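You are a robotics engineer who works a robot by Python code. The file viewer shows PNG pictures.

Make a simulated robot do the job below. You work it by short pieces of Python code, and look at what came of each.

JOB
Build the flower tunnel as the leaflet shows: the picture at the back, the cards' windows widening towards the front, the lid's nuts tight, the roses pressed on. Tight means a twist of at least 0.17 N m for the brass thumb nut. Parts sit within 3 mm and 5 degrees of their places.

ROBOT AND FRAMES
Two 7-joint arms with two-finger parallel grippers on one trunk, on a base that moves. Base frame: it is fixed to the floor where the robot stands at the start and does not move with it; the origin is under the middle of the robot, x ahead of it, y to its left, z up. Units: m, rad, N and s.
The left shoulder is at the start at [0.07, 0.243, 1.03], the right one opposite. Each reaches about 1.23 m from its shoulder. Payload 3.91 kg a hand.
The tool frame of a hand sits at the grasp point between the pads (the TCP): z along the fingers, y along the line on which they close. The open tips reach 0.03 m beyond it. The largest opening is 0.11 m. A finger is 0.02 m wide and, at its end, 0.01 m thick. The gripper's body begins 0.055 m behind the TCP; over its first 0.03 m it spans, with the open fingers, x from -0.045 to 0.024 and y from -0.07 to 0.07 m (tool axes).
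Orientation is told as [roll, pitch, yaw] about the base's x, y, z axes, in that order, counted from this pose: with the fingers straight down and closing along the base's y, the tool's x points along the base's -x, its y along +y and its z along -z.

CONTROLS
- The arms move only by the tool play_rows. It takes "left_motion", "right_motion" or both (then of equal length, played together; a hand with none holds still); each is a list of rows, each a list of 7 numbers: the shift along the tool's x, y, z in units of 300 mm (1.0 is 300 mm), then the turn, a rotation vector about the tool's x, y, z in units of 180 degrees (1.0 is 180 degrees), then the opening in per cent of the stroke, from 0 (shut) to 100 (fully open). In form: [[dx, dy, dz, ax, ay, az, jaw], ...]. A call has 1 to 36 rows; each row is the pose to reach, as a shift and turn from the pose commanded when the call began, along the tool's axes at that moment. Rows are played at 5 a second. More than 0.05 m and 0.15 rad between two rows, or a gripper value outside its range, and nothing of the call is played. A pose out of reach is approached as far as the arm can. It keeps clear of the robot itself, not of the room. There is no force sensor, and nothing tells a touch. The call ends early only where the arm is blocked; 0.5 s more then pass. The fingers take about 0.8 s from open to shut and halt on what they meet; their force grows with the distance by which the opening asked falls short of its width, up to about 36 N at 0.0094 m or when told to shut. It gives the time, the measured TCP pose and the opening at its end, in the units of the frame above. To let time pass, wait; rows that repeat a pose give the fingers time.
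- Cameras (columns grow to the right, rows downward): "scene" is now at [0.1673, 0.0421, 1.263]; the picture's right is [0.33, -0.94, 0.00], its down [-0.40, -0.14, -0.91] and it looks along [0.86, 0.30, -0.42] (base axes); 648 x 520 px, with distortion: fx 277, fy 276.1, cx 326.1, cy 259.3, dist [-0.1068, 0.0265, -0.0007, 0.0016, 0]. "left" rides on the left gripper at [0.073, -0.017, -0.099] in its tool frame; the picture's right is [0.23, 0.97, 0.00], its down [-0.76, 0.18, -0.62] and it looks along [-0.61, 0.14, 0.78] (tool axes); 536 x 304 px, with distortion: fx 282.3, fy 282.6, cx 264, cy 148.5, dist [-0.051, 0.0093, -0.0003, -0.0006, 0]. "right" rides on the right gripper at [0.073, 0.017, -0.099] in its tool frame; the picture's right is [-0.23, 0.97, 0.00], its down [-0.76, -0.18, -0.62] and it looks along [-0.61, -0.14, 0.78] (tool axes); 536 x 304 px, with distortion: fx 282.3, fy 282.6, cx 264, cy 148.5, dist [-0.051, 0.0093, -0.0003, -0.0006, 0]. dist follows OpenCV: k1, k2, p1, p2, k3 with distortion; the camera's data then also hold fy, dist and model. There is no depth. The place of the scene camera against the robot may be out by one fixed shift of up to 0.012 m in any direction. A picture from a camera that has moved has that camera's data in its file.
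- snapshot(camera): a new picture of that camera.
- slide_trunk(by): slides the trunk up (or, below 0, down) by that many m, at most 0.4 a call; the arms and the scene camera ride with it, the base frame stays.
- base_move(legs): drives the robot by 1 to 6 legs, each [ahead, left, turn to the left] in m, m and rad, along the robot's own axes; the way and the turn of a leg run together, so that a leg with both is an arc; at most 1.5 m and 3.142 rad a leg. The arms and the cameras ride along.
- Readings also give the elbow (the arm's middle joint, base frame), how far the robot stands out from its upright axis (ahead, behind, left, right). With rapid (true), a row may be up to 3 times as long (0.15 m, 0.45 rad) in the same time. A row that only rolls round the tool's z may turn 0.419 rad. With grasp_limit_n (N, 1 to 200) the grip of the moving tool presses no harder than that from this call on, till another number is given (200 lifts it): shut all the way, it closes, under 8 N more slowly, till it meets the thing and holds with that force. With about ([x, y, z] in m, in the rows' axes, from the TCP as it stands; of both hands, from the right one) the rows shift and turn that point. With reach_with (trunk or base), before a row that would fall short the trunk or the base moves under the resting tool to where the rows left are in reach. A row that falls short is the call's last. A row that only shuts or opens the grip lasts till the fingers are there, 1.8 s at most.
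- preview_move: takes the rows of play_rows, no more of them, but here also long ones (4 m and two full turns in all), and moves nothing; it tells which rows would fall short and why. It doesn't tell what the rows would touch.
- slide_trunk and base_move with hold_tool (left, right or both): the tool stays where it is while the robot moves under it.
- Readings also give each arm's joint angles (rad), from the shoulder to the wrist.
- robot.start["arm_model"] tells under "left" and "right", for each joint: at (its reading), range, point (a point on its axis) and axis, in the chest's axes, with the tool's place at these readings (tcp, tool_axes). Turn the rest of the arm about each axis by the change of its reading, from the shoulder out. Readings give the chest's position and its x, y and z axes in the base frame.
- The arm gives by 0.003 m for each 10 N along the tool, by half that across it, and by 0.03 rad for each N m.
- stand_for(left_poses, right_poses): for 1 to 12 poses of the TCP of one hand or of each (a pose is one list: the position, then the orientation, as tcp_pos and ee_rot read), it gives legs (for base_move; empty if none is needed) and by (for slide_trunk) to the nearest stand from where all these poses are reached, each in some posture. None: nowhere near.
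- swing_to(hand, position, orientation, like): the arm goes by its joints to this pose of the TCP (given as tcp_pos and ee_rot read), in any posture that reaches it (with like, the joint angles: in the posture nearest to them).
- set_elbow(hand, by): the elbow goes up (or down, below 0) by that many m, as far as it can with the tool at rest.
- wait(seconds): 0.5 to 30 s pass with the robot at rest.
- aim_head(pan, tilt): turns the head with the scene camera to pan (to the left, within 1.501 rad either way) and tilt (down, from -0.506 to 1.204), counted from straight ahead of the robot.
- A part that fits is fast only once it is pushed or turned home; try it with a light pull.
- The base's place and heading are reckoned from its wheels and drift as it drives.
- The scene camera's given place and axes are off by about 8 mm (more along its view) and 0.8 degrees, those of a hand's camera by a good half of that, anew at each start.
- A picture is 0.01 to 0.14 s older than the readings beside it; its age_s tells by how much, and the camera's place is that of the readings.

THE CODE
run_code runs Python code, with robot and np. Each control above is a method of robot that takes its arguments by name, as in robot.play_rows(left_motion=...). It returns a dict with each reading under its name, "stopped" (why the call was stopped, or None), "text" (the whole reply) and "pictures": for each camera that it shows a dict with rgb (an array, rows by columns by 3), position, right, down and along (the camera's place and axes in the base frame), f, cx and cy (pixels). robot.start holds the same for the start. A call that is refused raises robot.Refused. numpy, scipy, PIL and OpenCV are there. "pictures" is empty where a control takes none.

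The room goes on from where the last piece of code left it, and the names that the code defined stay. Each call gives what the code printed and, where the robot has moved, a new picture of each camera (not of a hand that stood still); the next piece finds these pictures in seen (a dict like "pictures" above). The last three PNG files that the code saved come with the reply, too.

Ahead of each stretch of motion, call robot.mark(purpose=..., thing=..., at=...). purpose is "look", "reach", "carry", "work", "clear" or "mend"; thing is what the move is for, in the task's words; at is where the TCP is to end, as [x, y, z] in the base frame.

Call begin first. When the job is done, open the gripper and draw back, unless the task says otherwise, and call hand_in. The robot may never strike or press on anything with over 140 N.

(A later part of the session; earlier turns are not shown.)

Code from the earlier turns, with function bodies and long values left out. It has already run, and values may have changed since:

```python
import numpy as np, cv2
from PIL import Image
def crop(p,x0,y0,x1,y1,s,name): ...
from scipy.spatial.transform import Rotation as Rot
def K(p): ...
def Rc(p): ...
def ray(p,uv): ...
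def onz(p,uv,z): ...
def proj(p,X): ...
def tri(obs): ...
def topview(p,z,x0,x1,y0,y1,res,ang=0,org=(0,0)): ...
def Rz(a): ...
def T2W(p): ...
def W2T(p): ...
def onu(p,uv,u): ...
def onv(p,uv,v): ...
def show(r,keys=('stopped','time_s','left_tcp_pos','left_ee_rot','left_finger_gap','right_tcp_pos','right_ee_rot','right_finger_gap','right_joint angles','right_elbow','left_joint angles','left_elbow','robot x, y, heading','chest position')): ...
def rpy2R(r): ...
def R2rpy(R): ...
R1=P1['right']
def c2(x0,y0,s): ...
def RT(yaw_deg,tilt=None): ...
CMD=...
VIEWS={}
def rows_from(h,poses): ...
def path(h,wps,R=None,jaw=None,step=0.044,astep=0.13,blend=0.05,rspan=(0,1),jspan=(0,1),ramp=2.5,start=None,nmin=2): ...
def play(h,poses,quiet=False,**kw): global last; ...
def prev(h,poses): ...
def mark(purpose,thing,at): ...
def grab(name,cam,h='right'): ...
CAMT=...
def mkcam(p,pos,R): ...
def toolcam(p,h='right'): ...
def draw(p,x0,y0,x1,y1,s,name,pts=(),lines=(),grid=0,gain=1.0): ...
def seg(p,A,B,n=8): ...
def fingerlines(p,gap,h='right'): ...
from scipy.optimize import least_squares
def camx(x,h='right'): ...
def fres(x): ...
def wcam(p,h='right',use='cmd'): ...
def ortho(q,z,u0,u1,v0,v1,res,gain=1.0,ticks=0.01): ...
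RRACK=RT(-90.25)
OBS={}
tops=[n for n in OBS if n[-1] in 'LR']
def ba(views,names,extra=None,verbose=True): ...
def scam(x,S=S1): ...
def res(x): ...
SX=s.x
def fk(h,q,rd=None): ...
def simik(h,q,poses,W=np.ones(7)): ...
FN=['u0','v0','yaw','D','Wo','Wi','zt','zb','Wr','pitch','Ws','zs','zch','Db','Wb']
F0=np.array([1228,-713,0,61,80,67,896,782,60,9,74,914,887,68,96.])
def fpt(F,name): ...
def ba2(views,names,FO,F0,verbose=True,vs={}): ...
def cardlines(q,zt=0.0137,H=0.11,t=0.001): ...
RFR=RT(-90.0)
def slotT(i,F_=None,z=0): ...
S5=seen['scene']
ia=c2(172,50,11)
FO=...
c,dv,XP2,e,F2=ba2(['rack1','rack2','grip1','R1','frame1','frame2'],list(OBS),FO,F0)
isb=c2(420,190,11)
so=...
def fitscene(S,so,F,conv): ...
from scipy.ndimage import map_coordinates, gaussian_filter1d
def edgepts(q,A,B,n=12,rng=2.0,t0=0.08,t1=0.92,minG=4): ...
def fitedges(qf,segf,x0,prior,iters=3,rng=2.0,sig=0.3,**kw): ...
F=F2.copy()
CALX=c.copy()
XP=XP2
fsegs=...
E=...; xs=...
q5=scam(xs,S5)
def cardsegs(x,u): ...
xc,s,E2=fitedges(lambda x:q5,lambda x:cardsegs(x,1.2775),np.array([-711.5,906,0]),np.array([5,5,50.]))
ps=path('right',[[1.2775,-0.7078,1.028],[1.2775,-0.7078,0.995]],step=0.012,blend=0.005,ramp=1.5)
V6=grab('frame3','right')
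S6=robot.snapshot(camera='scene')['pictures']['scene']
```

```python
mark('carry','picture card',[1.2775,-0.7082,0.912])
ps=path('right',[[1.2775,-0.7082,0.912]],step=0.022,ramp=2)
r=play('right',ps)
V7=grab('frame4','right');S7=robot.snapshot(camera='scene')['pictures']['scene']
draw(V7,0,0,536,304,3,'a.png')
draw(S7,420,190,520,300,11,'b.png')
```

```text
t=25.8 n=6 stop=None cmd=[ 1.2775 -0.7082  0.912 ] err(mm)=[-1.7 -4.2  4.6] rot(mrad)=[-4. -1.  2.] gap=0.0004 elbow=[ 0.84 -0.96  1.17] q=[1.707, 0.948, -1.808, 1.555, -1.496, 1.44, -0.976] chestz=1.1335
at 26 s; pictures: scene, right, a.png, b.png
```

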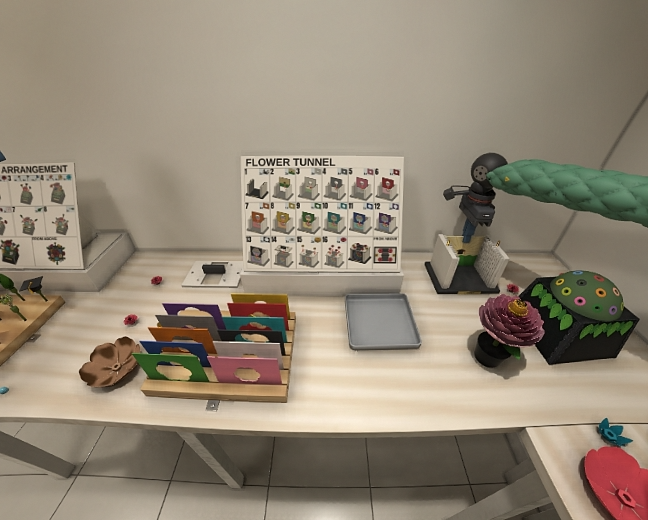

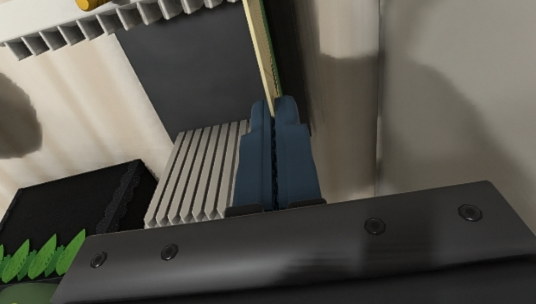

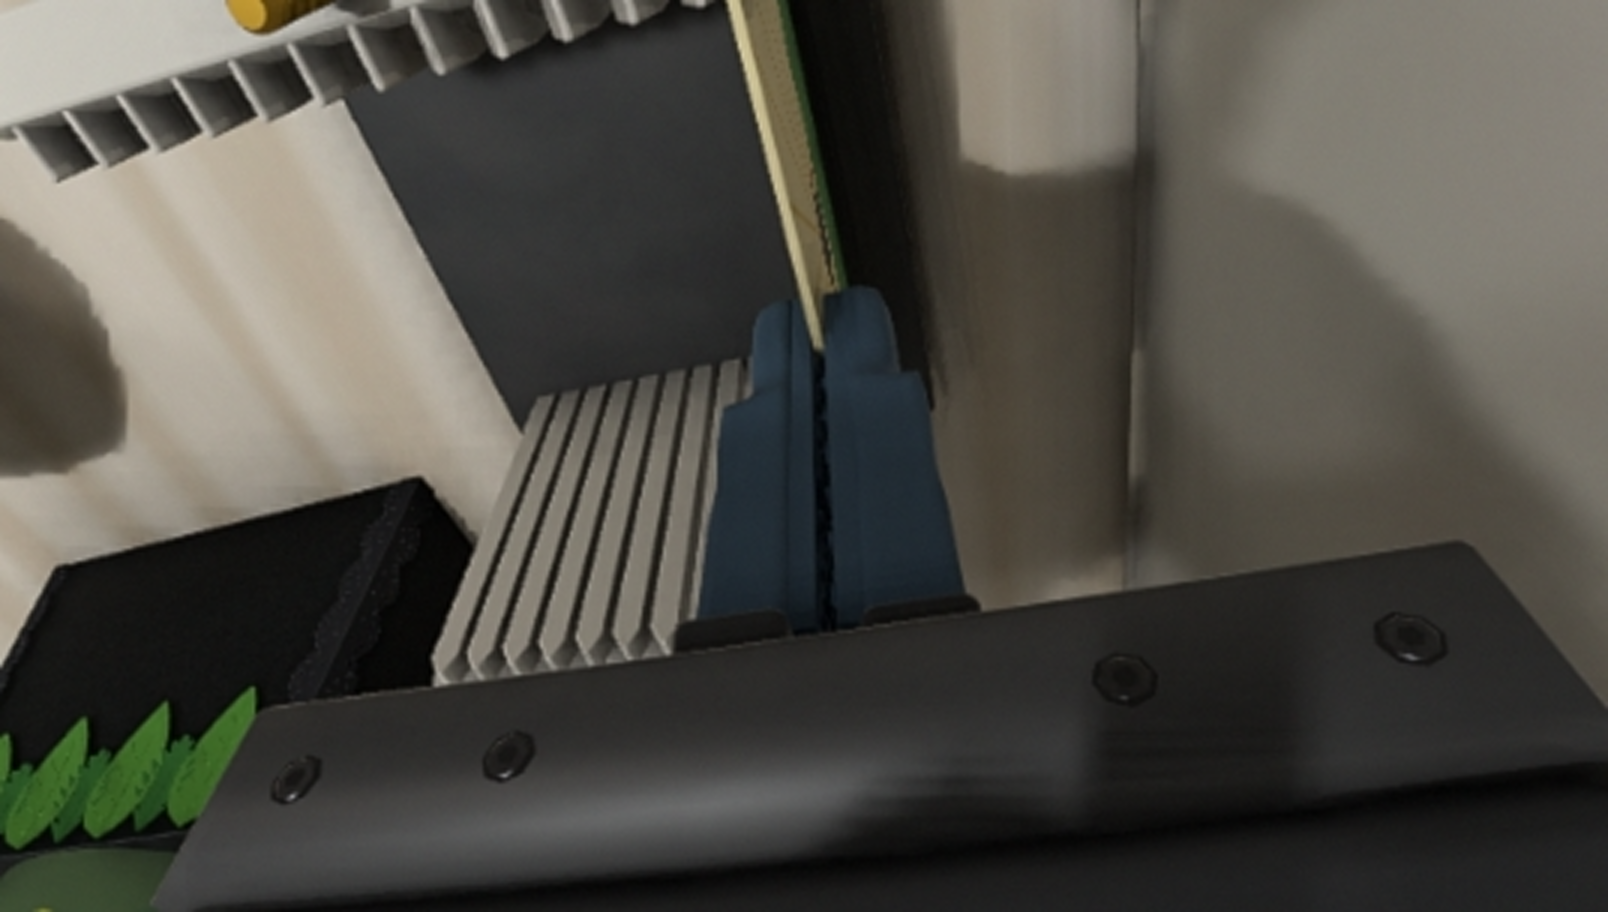

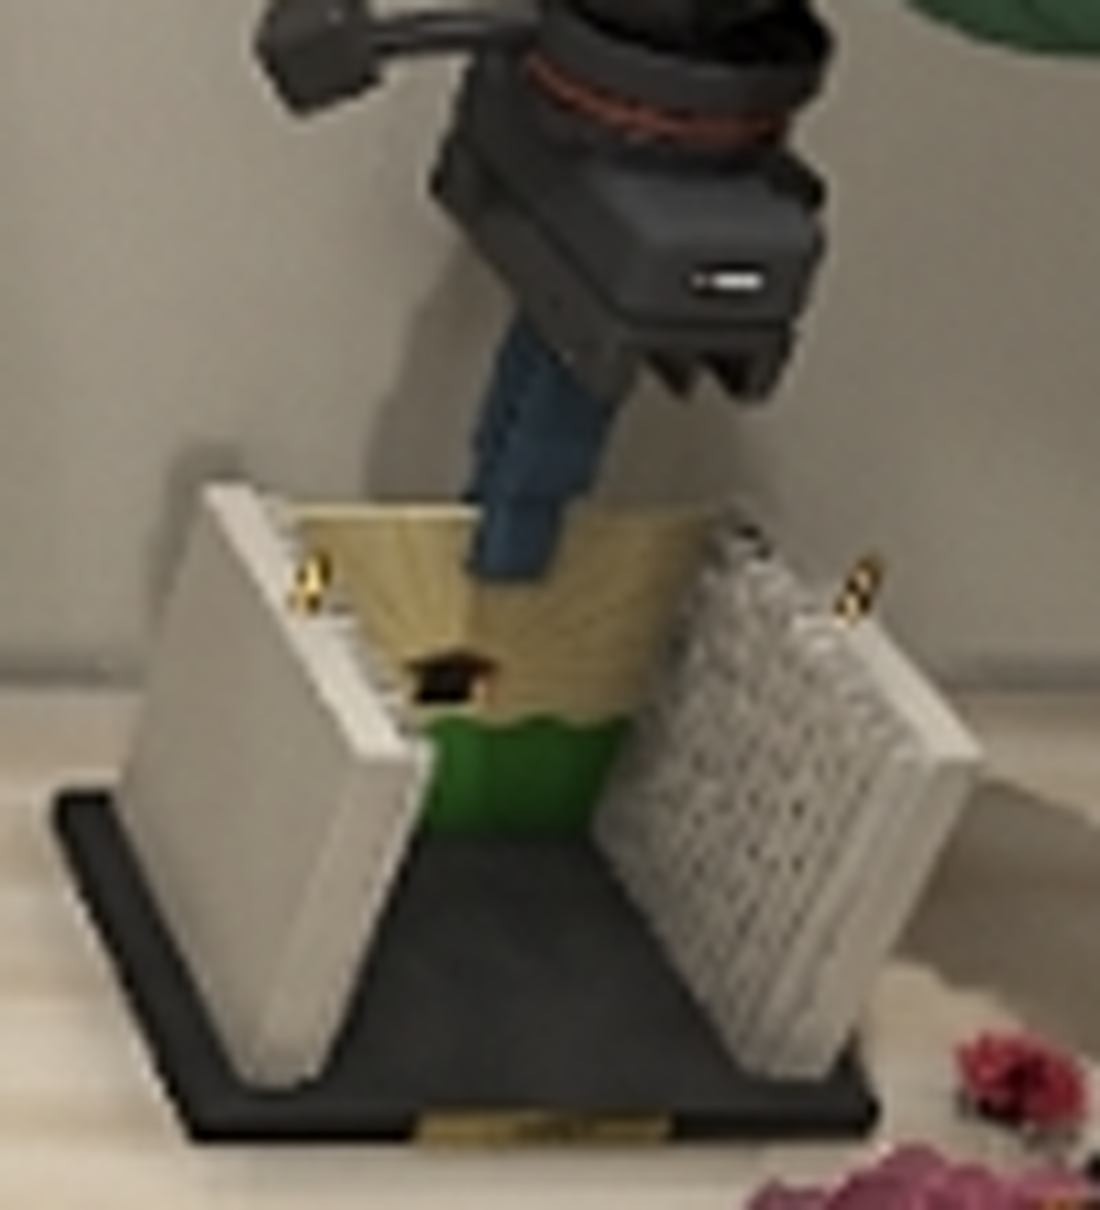

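```python
CARD={'lgrey':(0.9052,-0.1410),'dgrey':(0.9732,0.0092),'pink':(0.8716,-0.1410),'red':(1.0070,-0.1412),'orange':(0.9392,0.0090),'yellow':(1.0408,-0.1422),'green':(0.8718,0.0095),'teal':(0.9730,-0.1418),'blue':(0.9054,0.0090),'purple':(1.0072,0.0089),'black':(0.9390,-0.1413)}
NAME={'lgrey':'light grey','dgrey':'dark grey'}
def nm(k): return NAME.get(k,k)+' card'
def hold(h,jaw): return [(CMD[h][0].copy(),CMD[h][1].copy(),float(jaw))]
def release(prevname,jaw=14):
    p=W2T(CMD['right'][0]);mark('clear',prevname,p)
    return play('right',hold('right',jaw),quiet=True)
def fetch(k,zend=0.9127,close=True):
    u,v=CARD[k];p=W2T(CMD['right'][0])
    mark('reach',nm(k),[u,v,0.9127])
    ps=path('right',[[p[0],p[1],1.0],[1.12,-0.56,1.02],[u,v,1.0],[u,v,zend]],R=RRACK,jaw=17,blend=[0.045,0.12,0.05],ramp=3)
    if close: ps+=[(ps[-1][0],ps[-1][1],0.)]
    return play('right',ps)
release('picture card')
r=fetch('lgrey',zend=0.96,close=False)
V8=grab('rack3','right');S8=robot.snapshot(camera='scene')['pictures']['scene']
Image.fromarray(ortho(wcam(V8),0.8937,0.85,1.07,-0.23,-0.06,0.0002,1.3)).save('a.png')
draw(S8,420,210,520,300,11,'b.png')
```

```text
t=31.8 n=21 stop=None cmd=[ 0.9052 -0.141   0.96  ] err(mm)=[-1.8 -2.4  0.5] rot(mrad)=[ 2.   2.  -4.6] gap=0.0227 elbow=[ 1.01 -0.62  1.25] q=[1.812, 0.223, -1.724, 2.145, -1.433, 1.36, 0.33] chestz=1.1311
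at 32 s; pictures: scene, right, a.png, b.png
```

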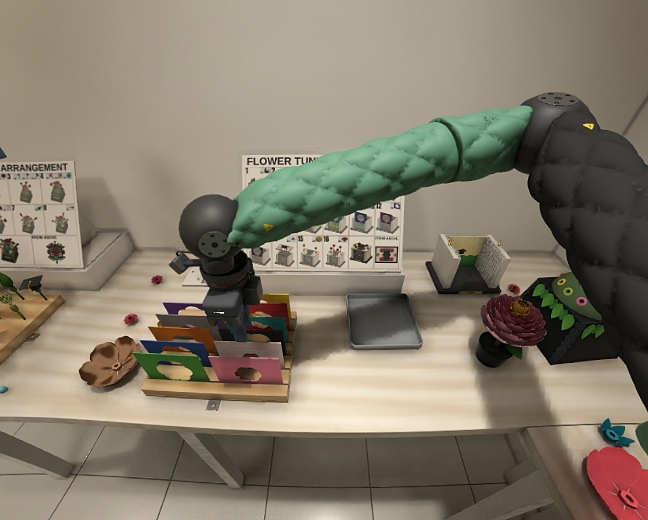

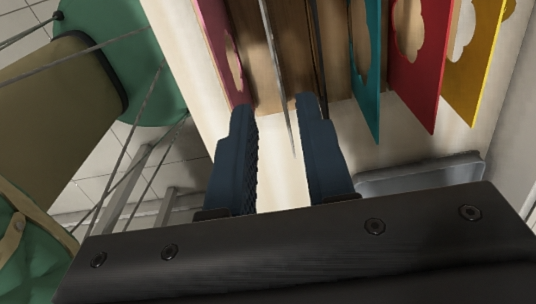

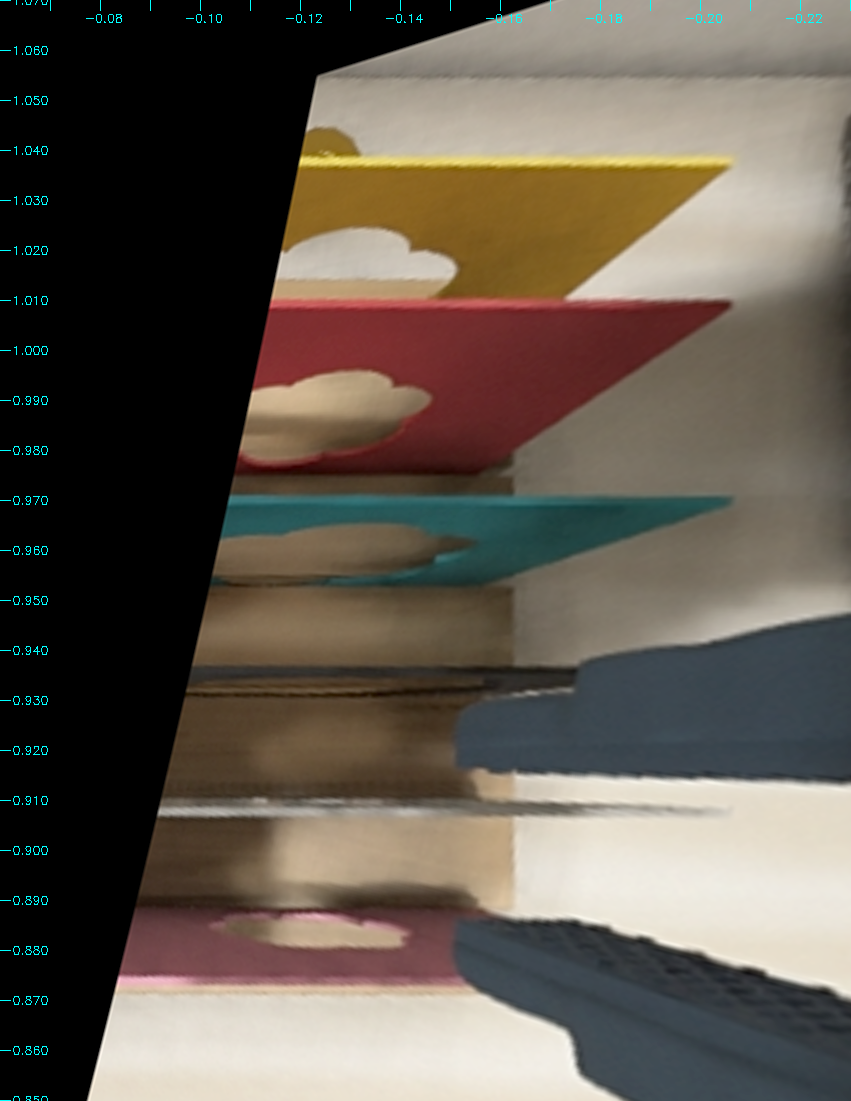

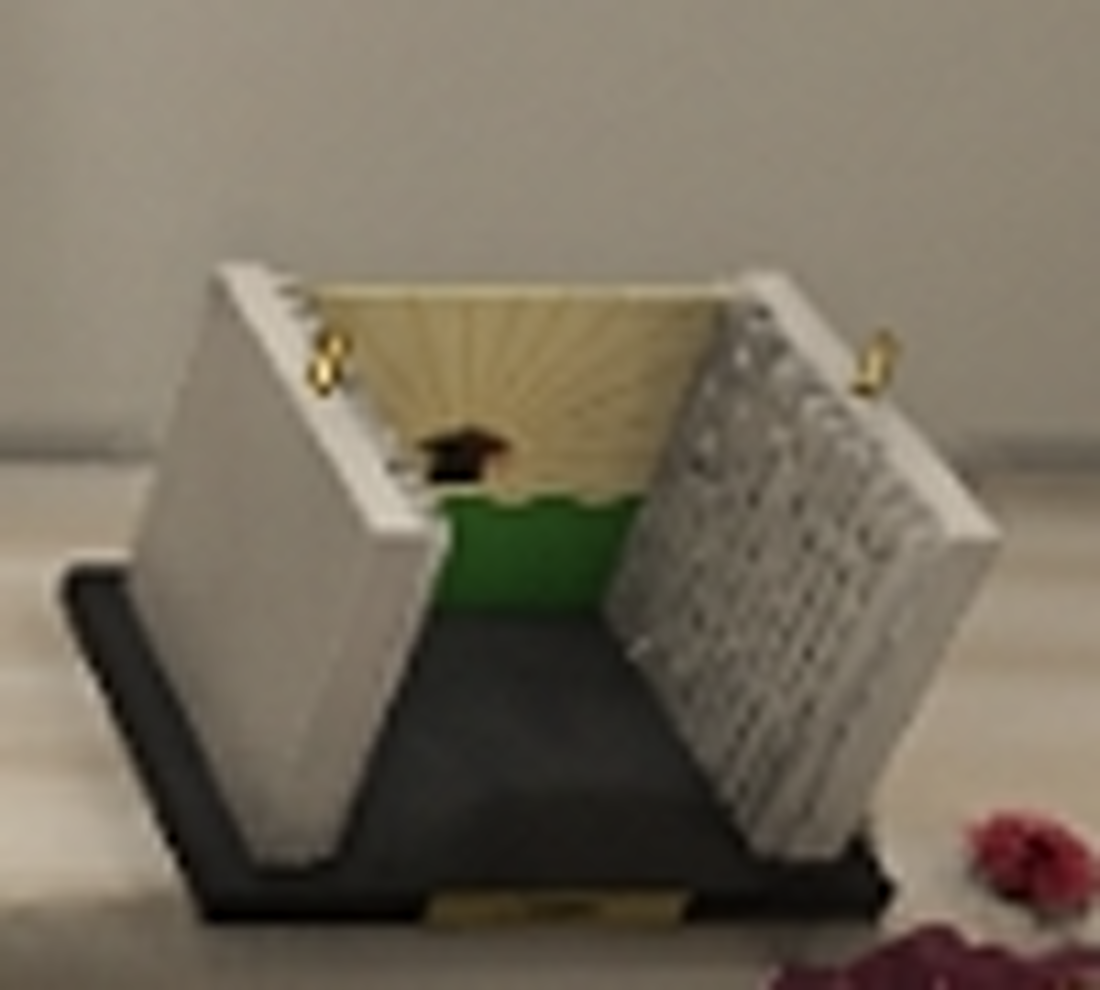

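```python
for k in CARD:
    if CARD[k][1]<0: CARD[k]=(CARD[k][0],-0.1415)
u,v=CARD['lgrey']
ps=path('right',[[u,v,0.9127]],step=0.022,ramp=1.5);ps+=[(ps[-1][0],ps[-1][1],0.)]
r=play('right',ps)
VSL=-0.7082
def slotu(i): return 1.2277+(i-5.5)*0.00903
def carry(k,i,zend=1.036):
    p=W2T(CMD['right'][0]);u=slotu(i)
    mark('carry',nm(k),[u,VSL,0.927])
    ps=path('right',[[p[0],p[1],1.075],[min(1.13,u-0.06),-0.56,1.075],[u,VSL,1.07],[u,VSL,zend]],R=RFR,blend=[0.035,0.12,0.022],ramp=3)
    return play('right',ps)
def check(name,i):
    V=grab(name,'right');Sx=robot.snapshot(camera='scene')['pictures']['scene'];V['scene']=Sx
    q=wcam(V)
    pp=[proj(q,fpt(F,n))[0] for n in ['wall_R_BOt','wall_R_BIt','wall_R_FOt','wall_R_FIt','stud_R_t']+['slot_R_%d_%s'%(j,k) for j in range(12) for k in 'bt']]
    qt=toolcam(V)
    A=draw(V,175,0,375,160,6,None,pts=pp,lines=[seg(qt,[0.065,0.00075,0.129],[0.0,0.00075,0.129])[-4:]])
    B=draw(Sx,420,190,520,310,8,None)
    Image.fromarray(np.hstack([A,B])).save('a.png');return V
r=carry('lgrey',10)
V9=check('hov10',10)
```

```text
t=34.1 n=5 stop=None cmd=[ 0.9052 -0.1415  0.9127] err(mm)=[-1.4 -2.2  1.9] rot(mrad)=[-8.   5.  -2.7] gap=0.0011 elbow=[ 1.02 -0.62  1.22] q=[1.761, 0.211, -1.778, 2.142, -1.506, 1.333, 0.344] chestz=1.1311
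t=39.2 n=23 stop=None cmd=[ 1.2683 -0.7082  1.036 ] err(mm)=[-1.7 -3.  -0.8] rot(mrad)=[-4. -0.  2.] gap=0.0011 elbow=[ 0.83 -0.97  1.2 ] q=[1.803, 0.962, -1.714, 1.569, -1.445, 1.614, -0.967] chestz=1.1297
at 39 s; pictures: scene, right, a.png
```

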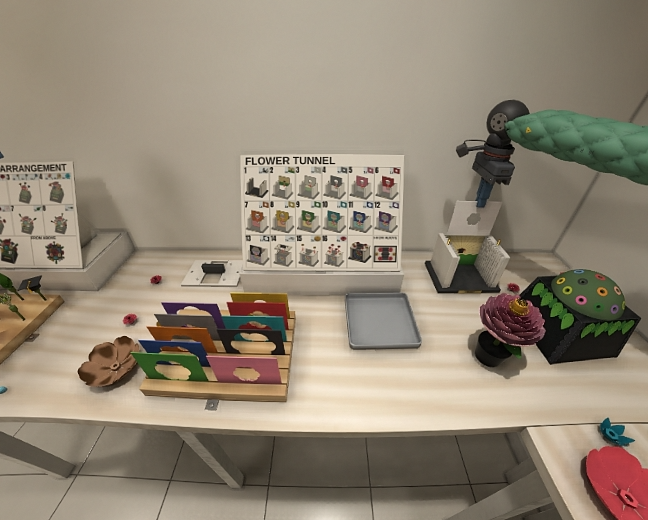

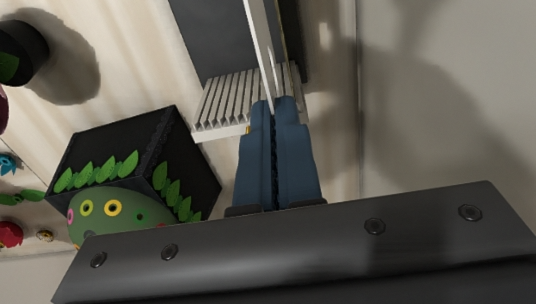

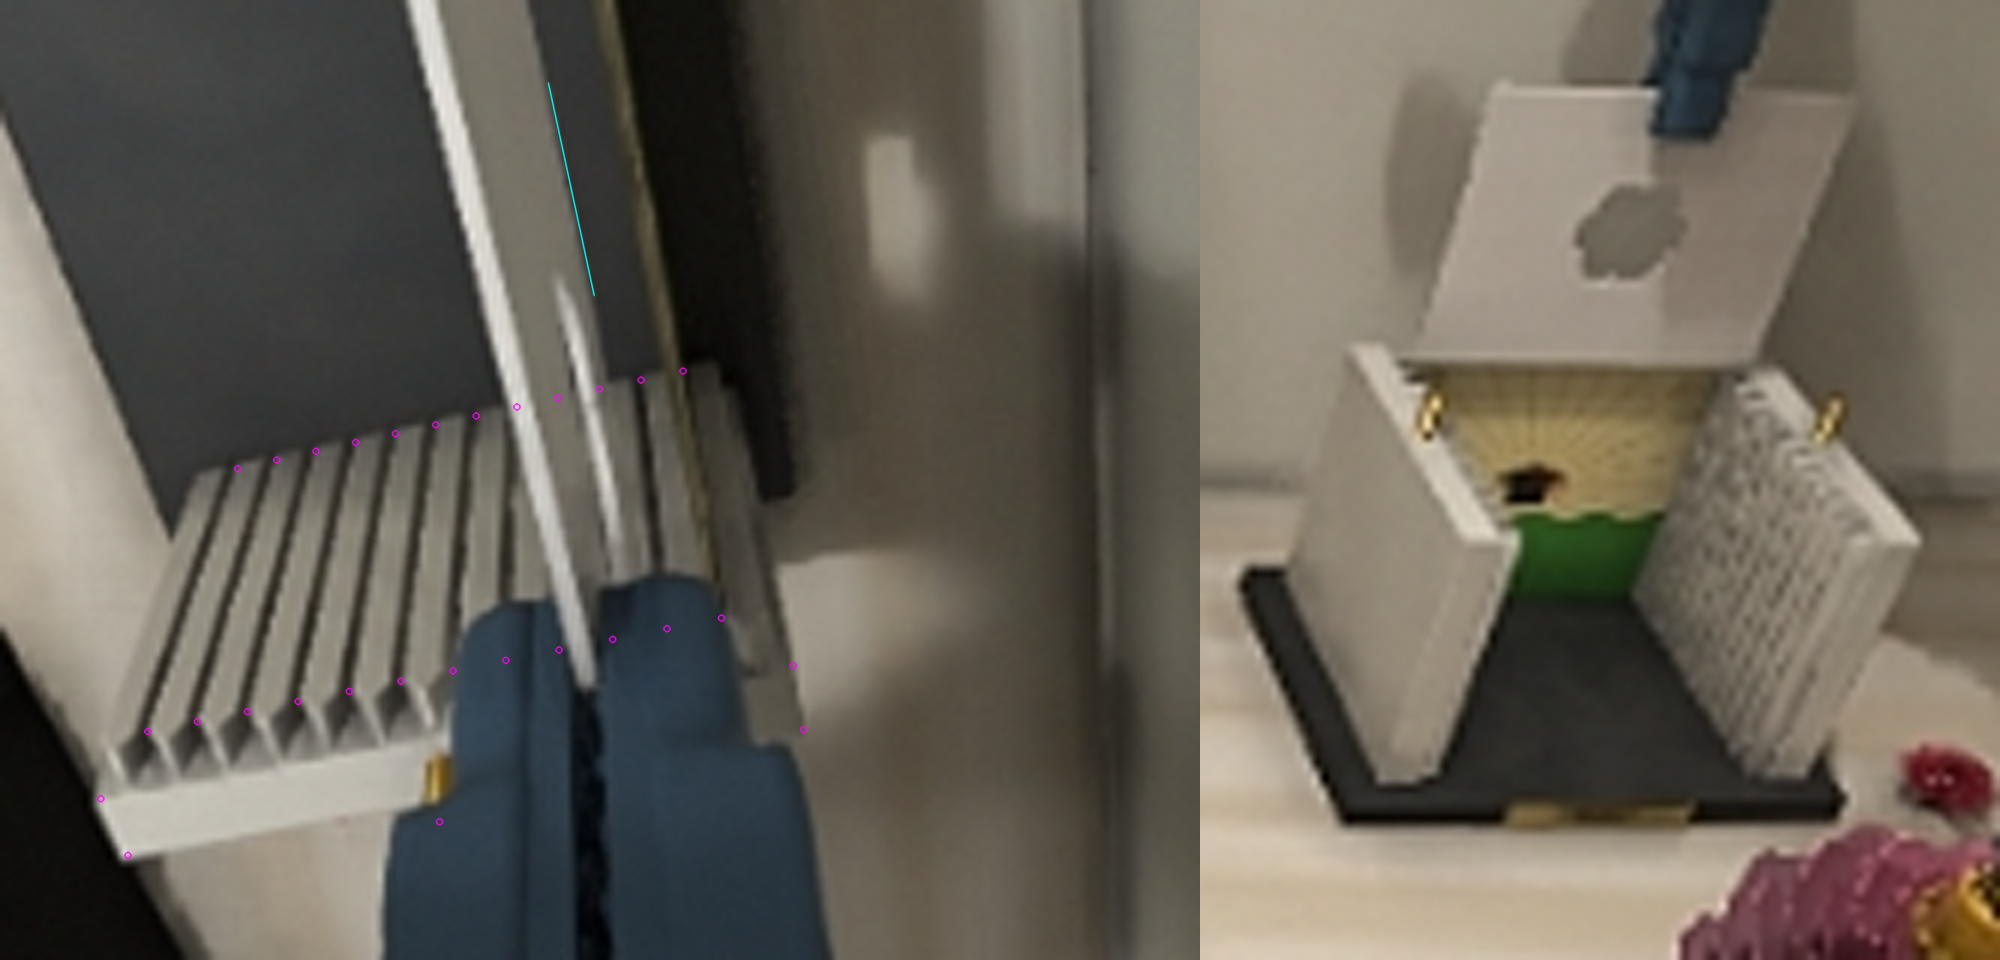

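```python
def insert(k,i,du=0,dv=0,zend=0.9275):
    u=slotu(i)+du;v=VSL+dv;z0=W2T(CMD['right'][0])[2]
    mark('carry',nm(k),[u,v,zend])
    zs=[z0-0.005,z0-0.012,z0-0.021,z0-0.033,z0-0.052,z0-0.074,zend+0.015,zend+0.004,zend]
    return play('right',[(T2W([u,v,z]),RFR,0.) for z in zs])
r=insert('lgrey',10)
V10=grab('in10','right');Sx=robot.snapshot(camera='scene')['pictures']['scene']
Image.fromarray(np.hstack([draw(V10,175,0,375,160,6,None,gain=1.3),draw(Sx,420,190,520,310,8,None)])).save('a.png')
```

```text
t=41.2 n=9 stop=None cmd=[ 1.2683 -0.7082  0.9275] err(mm)=[-3.1 -3.5  5.8] rot(mrad)=[-3. -5.  2.] gap=0.0011 elbow=[ 0.83 -0.97  1.16] q=[1.696, 0.969, -1.751, 1.585, -1.51, 1.485, -0.96] chestz=1.1299
at 41 s; pictures: scene, right, a.png
```

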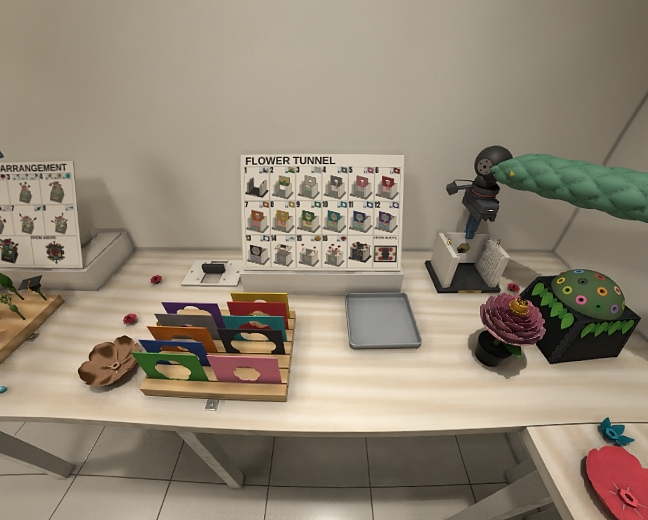

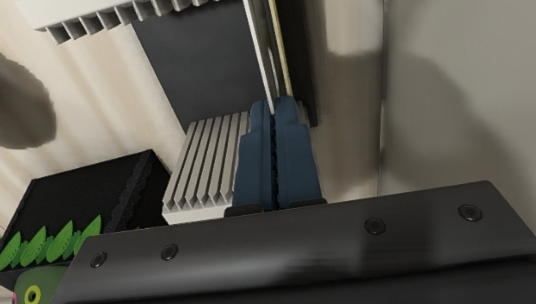

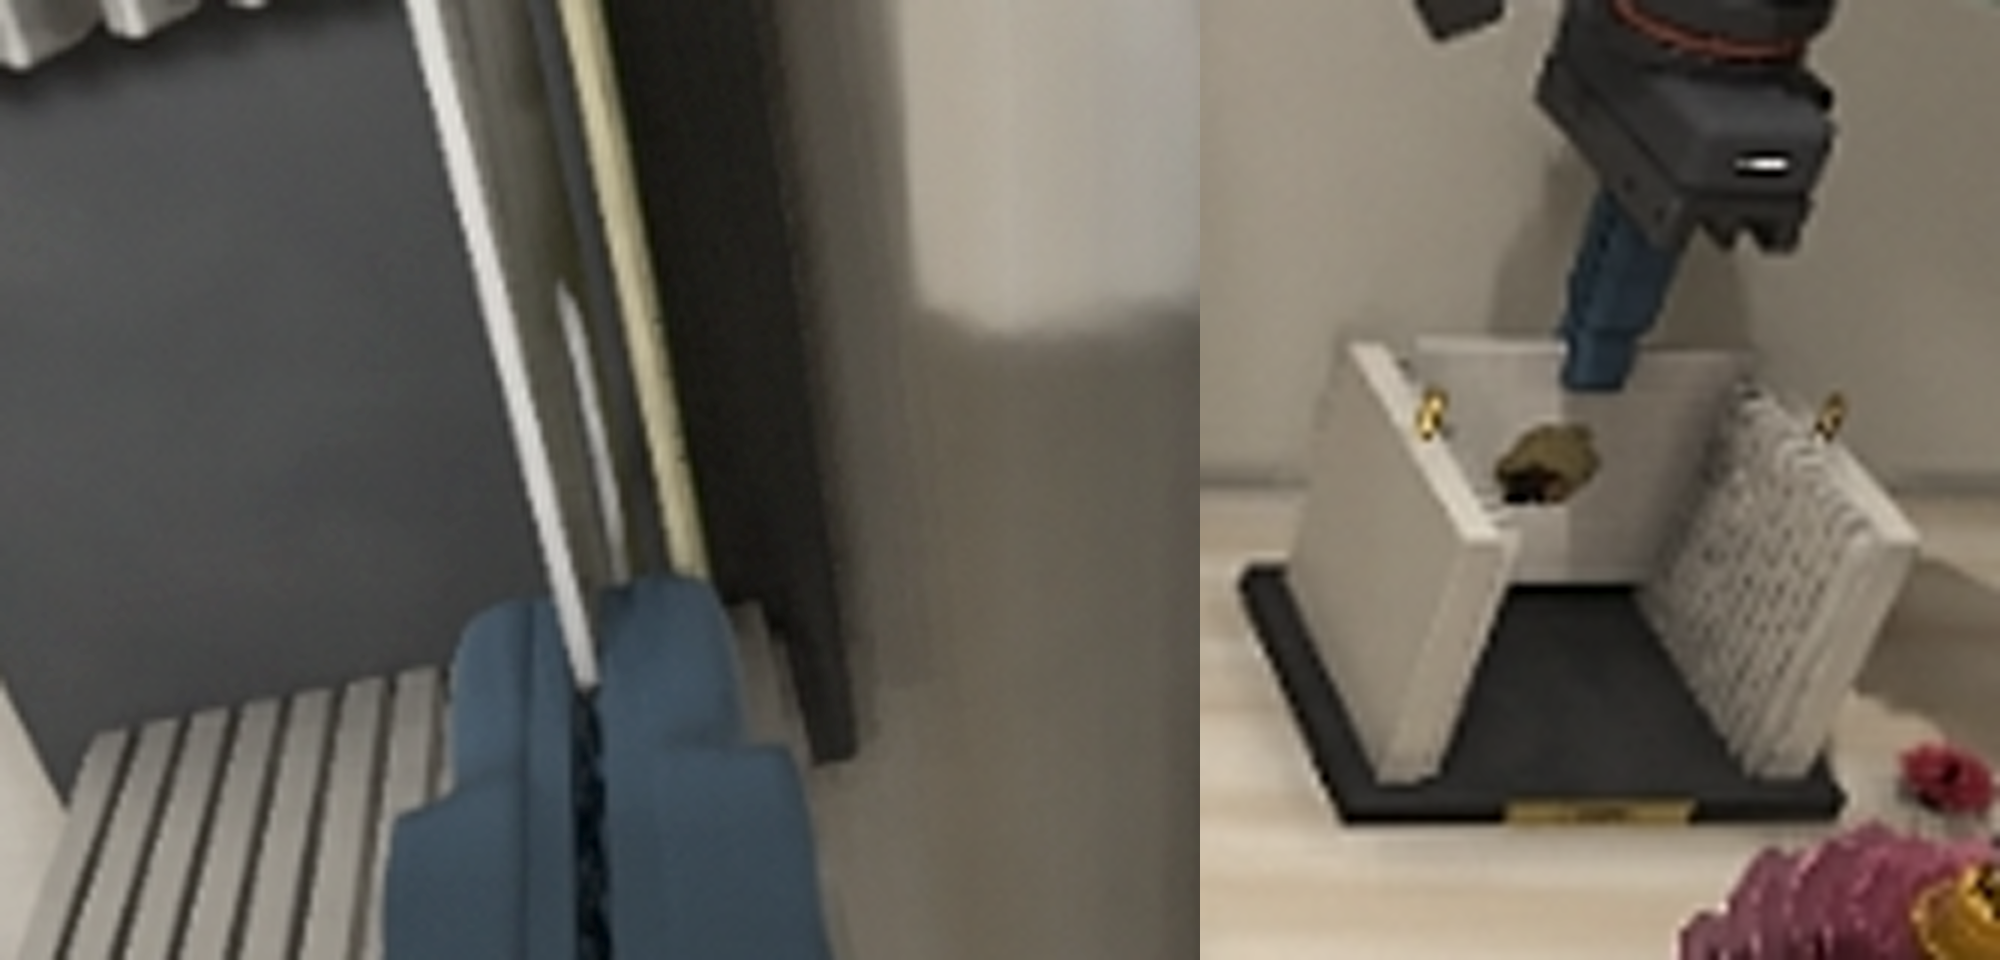

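```python
q=wcam(V10)
def ribs(F,side):
    f=dict(zip(FN,F));out=[]
    for i in range(13):
        out.append([T2W((Rz(f['yaw']*1e-3)@np.array([(i-6)*f['pitch'],side*w,f['zt']])+[f['u0'],f['v0'],0])*1e-3) for w in (f['Wi'],f['Wr'])])
    return out
pp=[proj(q,fpt(F,n))[0] for n in ['wall_R_FOt','wall_R_FIt','wall_L_FIt','base_R_B']+['slot_R_%d_%s'%(j,k) for j in range(12) for k in 'bt']]
draw(V10,10,0,330,230,5,'a.png',pts=pp,lines=[proj(q,x) for x in ribs(F,1)+ribs(F,-1)],gain=1.2)
q=wcam(V7)
pp=[proj(q,fpt(F,n))[0] for n in ['wall_R_FOt','wall_R_FIt','wall_L_FIt','base_R_B','stud_L_t']+['slot_R_%d_%s'%(j,k) for j in range(12) for k in 'bt']]
draw(V7,0,0,320,230,5,'b.png',pts=pp,lines=[proj(q,x) for x in ribs(F,1)+ribs(F,-1)],gain=1.2)
```

```text
at 41 s; pictures: a.png, b.png
```

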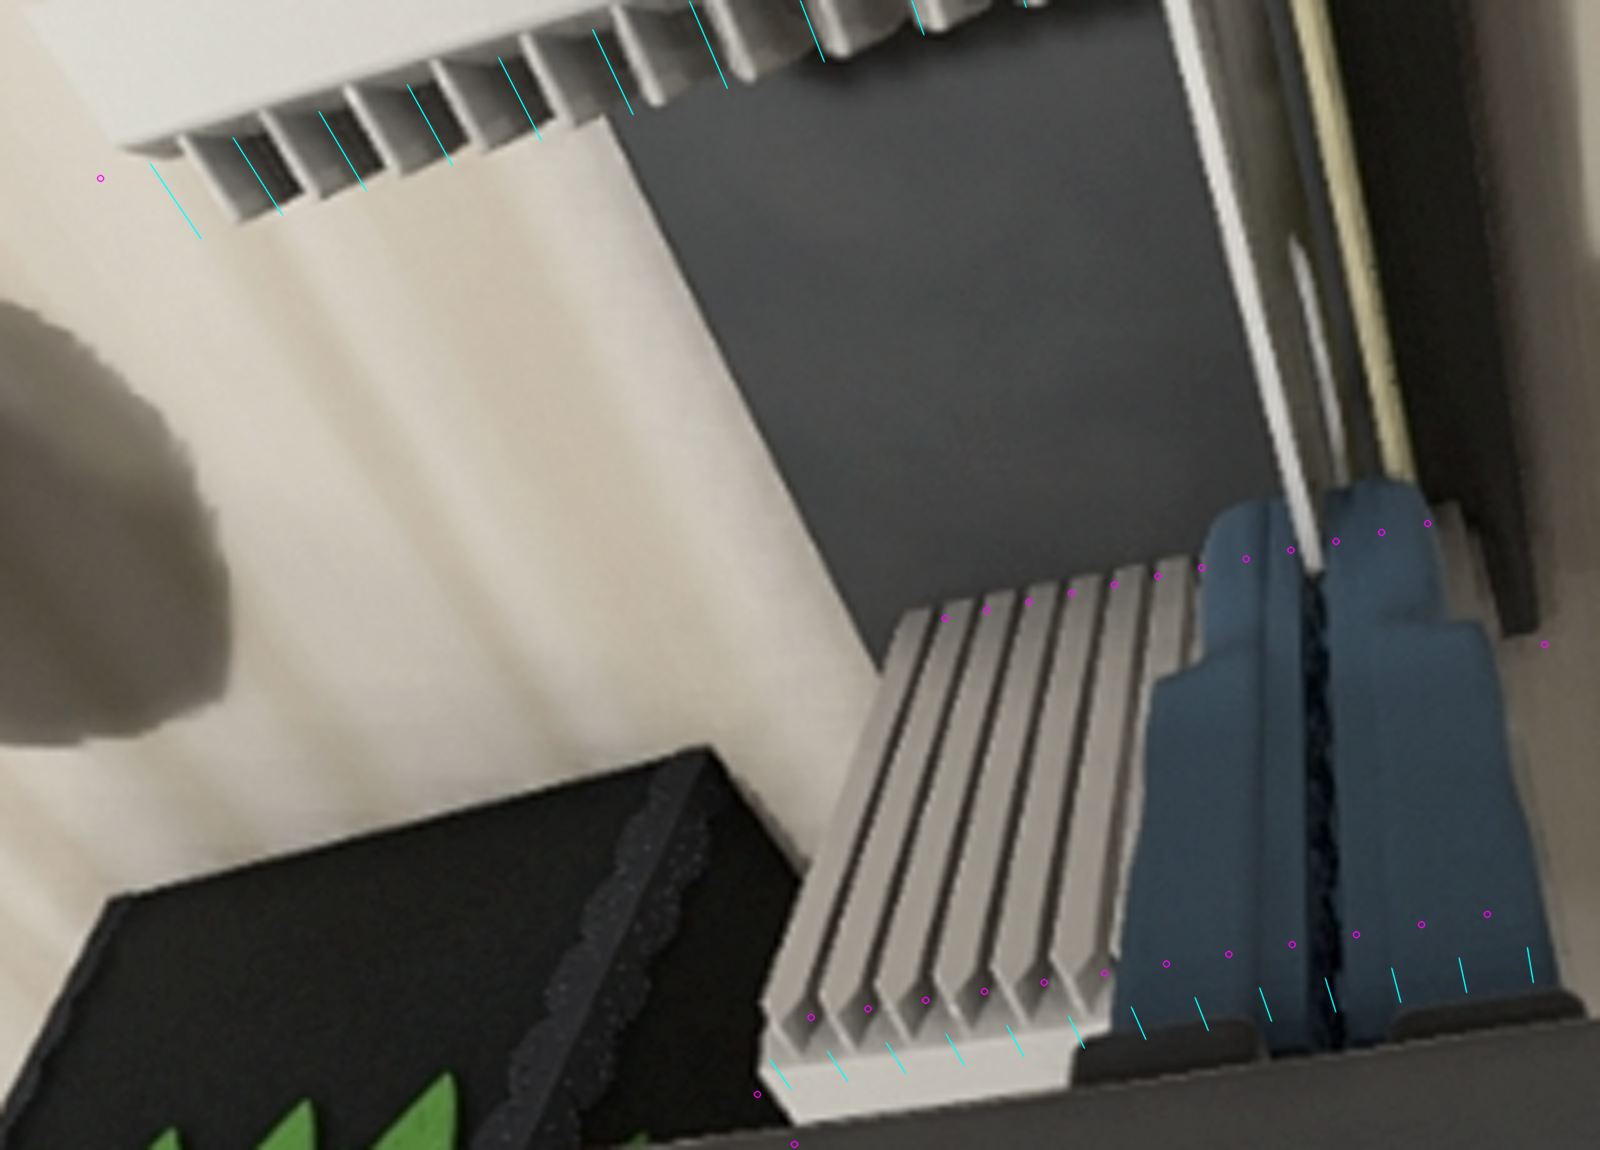

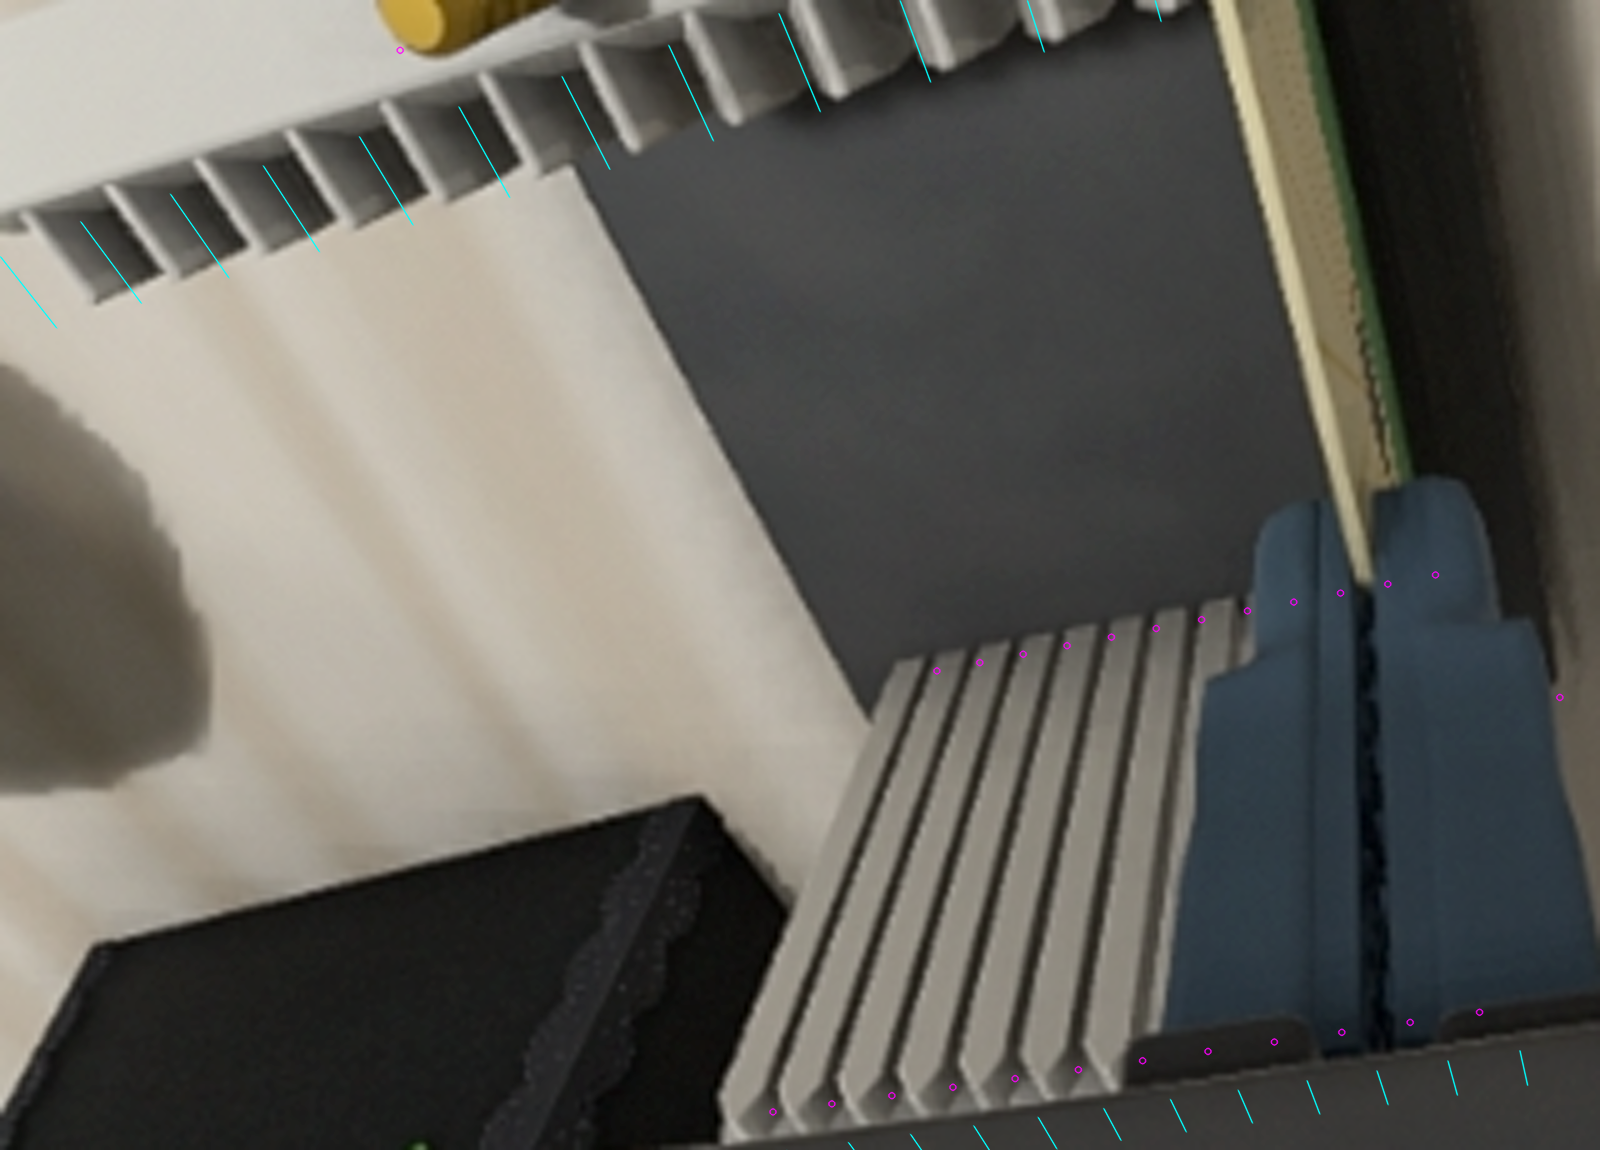

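```python
VIEWS['in10']=V10
FN=FN[:15]+['zr'];F0=np.r_[F0[:15],896.]
_fpt=fpt
def fpt(F,name):
    k=name.split('_')
    if k[0]=='rib':
        f=dict(zip(FN,F));sv={'L':1,'R':-1}[k[1]]
        l=[(int(k[2])-6)*f['pitch'],sv*f['Wi' if k[3]=='w' else 'Wr'],f['zr']]
        return T2W((Rz(f['yaw']*1e-3)@np.array(l)+[f['u0'],f['v0'],0])*1e-3)
    return _fpt(F,name)
ia=c2(10,0,5);ib=c2(0,0,5)
FO+=[('in10',n,ia(*uv)) for n,uv in {'wall_L_FIt':(120,149),'wall_R_FIt':(762,1072),'wall_R_FOt':(795,1122),'base_R_B':(1537,632)}.items()]
def addl(v,fmt,l,cv): FO.extend([(v,fmt%i,cv(*uv)) for i,uv in enumerate(l)])
addl('in10','rib_L_%d_w',[(182,134),(263,108),(347,84),(434,60),(522,32),(613,6)],ia)
addl('in10','rib_L_%d_t',[(238,221),(318,198),(402,176),(485,151),(570,128),(657,104),(747,80),(840,55),(935,28)],ia)
addl('in10','slot_R_%d_b',[(936,606),(978,598),(1021,590),(1064,581),(1107,572),(1150,563),(1193,554)],ia)
addl('in10','slot_R_%d_t',[(812,996),(868,988),(926,979),(984,970),(1042,961),(1102,950)],ia)
addl('frame4','rib_L_%d_w',[(22,212),(108,185),(198,158),(288,130),(384,101),(480,72),(581,42),(686,12)],ib)
addl('frame4','rib_L_%d_t',[(93,302),(178,278),(266,253),(354,228),(445,203),(537,177),(635,151),(735,124),(836,97),(941,68),(1047,40)],ib)
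addl('frame4','slot_R_%d_b',[(927,657),(970,649),(1013,640),(1057,631),(1101,622),(1145,613),(1190,605),(1235,596)],ib)
addl('frame4','slot_R_%d_t',[(773,1088),(833,1080),(893,1072),(953,1063),(1014,1054),(1076,1044)],ib)
FO.append(('frame4','stud_L_t',ib(415,20)))
R1['tcp']=np.array([1.1923,0.3524,1.246]);R1['Rt']=rpy2R([-0.001,0.002,0.546])
def ba3(views,names,FO,F0,Finit,sc=(1.0,1.0,2.0,4),sr=(0.8,1.5)):
    X0=[XP[n] for n in names];nv=len(views);nf=len(F0)
    rd=np.array([np.r_[W2T(VIEWS[v]['tcp']-VIEWS[v]['cmd'][0]),W2T(Rot.from_matrix(VIEWS[v]['Rt']@VIEWS[v]['cmd'][1].T).as_rotvec())]*1e3 for v in views])
    def unpack(x): return x[:8],x[8:8+6*nv].reshape(nv,6),x[8+6*nv:-5-nf].reshape(-1,3),x[-5-nf:-nf],x[-nf:]
    def res(x):
        c,dv,X,e,F=unpack(x);t,Rm=camx(c);r=[fres(c)];cams={}
        for i,v in enumerate(views):
            p=VIEWS[v];Rt=Rot.from_rotvec(T2W(dv[i,3:])*1e-3).as_matrix()@p['cmd'][1];cams[v]=mkcam(p,p['cmd'][0]+T2W(dv[i,:3])*1e-3+Rt@t,Rt@Rm)
            r+=[dv[i,:3]/np.array(sc[:3]),dv[i,3:]/sc[3],(dv[i,:3]+e[2:5]-rd[i,:3])/sr[0],(dv[i,3:]-rd[i,3:])/sr[1]]
        Xd=dict(zip(names,X))
        for n in names:
            for v,uv in OBS[n]: r.append((proj(cams[v],Xd[n])[0]-uv)/0.4)
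            if n in tops: r.append([(Xd[n][2]-e[0])/0.0002])
            if n in tops and n[-1]=='L' and n[:-1]+'R' in Xd: r.append([(np.linalg.norm(Xd[n]-Xd[n[:-1]+'R'])-e[1])/0.0002])
        for v in views:
            o=[(n,uv) for vv,n,uv in FO if vv==v]
            if o: r.append((proj(cams[v],[fpt(F,n) for n,_ in o])-np.array([uv for _,uv in o])).ravel()/0.4)
        r.append((F-F0)/30);r.append([(F[9]-9)/0.02,(e[1]-0.13)/0.0002])
        return np.concatenate(r)
    s=least_squares(res,np.r_[CALX,np.zeros(6*nv),np.ravel(X0),0.8935,0.13,-2,-3,1.5,Finit],x_scale='jac',loss='soft_l1',max_nfev=25)
    c,dv,X,e,F=unpack(s.x);sd=np.sqrt(np.diag(np.linalg.pinv(s.jac.T@s.jac)))
    print('cam',c,'sd',sd[:8],'cost',s.cost,len(s.fun));print(e)
    for v,a_,b_ in zip(views,dv,rd): print(v,np.round(a_,1),np.round(b_-np.r_[e[2:5],0,0,0],1))
    print({n:(float(round(f,2)),float(round(d,2))) for n,f,d in zip(FN,F,sd[-nf:])})
    return c,dv,dict(zip(names,X)),e,F
c,dv,XP2,e,F2=ba3(['rack1','rack2','grip1','R1','frame1','frame2','frame4','in10'],list(OBS),FO,F0,np.r_[F,897])
```

```text
cam [ 6.2502 -3.7312 -0.2701  4.9691 -4.6919  0.4468  9.1774 30.0563] sd [0.4101 0.3227 1.0421 1.368  1.7337 2.5005 0.1972 0.9502] cost 112.04771792387182 532
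[ 0.8929  0.13   -2.0416 -3.0501  1.9416]
rack1 [-0.   0.7 -0.8 -0.4  2.8  1. ] [ 0.5  1.  -1.2 -1.   3.   1. ]
rack2 [-0.4  0.4 -1.2 -3.5  0.8  1.6] [-1.4  0.4 -1.5 -5.   1.   1. ]
grip1 [ 0.1 -0.6 -0.2 -2.7  4.3 -2.3] [ 0.2 -0.7  0.2 -2.   4.  -1.6]
R1 [ 0.5  0.8 -1.9 -2.6  3.  -1.1] [ 2.   3.1 -2.2 -1.   2.  -1. ]
frame1 [-0.1  0.6  1.  -1.1  5.3 -2.4] [ 0.3  0.3  1.6 -2.   4.  -1.6]
frame2 [-0.2 -0.5 -1.3 -5.1 -0.8  1.4] [-0.8 -1.2  0.5 -4.   1.   2. ]
frame4 [ 0.1 -1.   3.4 -4.5 -6.5  2.1] [ 0.3 -1.1  2.7 -4.  -1.   2. ]
in10 [ 0.1 -0.4  3.8 -2.8 -4.8  2.4] [-1.1 -0.5  3.9 -3.  -5.   2. ]
{'u0': (1227.45, 0.51), 'v0': (-709.57, 0.67), 'yaw': (-3.68, 2.67), 'D': (60.07, 0.19), 'Wo': (81.02, 0.28), 'Wi': (68.7, 0.18), 'zt': (897.77, 1.59), 'zb': (787.09, 1.74), 'Wr': (60.26, 0.17), 'pitch': (9.0, 0.02), 'Ws': (74.5, 0.22), 'zs': (915.12, 1.57), 'zch': (891.83, 1.58), 'Db': (69.37, 0.37), 'Wb': (94.17, 0.42), 'zr': (896.23, 1.55)}
at 41 s; pictures: none, as the robot has not moved
```

```python
CALX=c.copy();CAMT['right']=list(camx(c));XP=XP2;F=F2.copy();OFF=e[2:5].copy()
Vn=robot.snapshot(camera='right')['pictures']['right']
print(W2T(V10['position']),W2T(seen['right']['position']),W2T(Vn['position']))
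def shift(a_,b_,box):
    x0,y0,x1,y1=box;g=lambda p:cv2.cvtColor(p['rgb'],cv2.COLOR_RGB2GRAY)[y0:y1,x0:x1].astype(np.float32)
    return cv2.findTransformECC(g(a_),g(b_),np.eye(2,3,dtype=np.float32),cv2.MOTION_TRANSLATION)[1][:,2]
print(shift(V10,Vn,(30,0,150,60)),shift(V10,Vn,(150,110,230,225)))
r=release(nm('lgrey'),17);print(r['dp'],r['dr'],r['right_finger_gap'])
V11=grab('rel10','right');print(shift(V10,V11,(30,0,150,60)));Sx=robot.snapshot(camera='scene')['pictures']['scene']
Image.fromarray(np.hstack([draw(V11,175,0,375,160,6,None,gain=1.3),draw(Sx,420,190,520,310,8,None)])).save('a.png')
```

```text
[ 1.2814 -0.6359  1.0341] [ 1.2814 -0.6359  1.0341] [ 1.2814 -0.6359  1.0341]
[-0.0036  0.0022] [-0.0003  0.0015]
[-0.0027 -0.002   0.0078] [-0.006  0.002  0.002] 0.0179
[0.3917 1.0067]
at 42 s; pictures: scene, right, a.png
```

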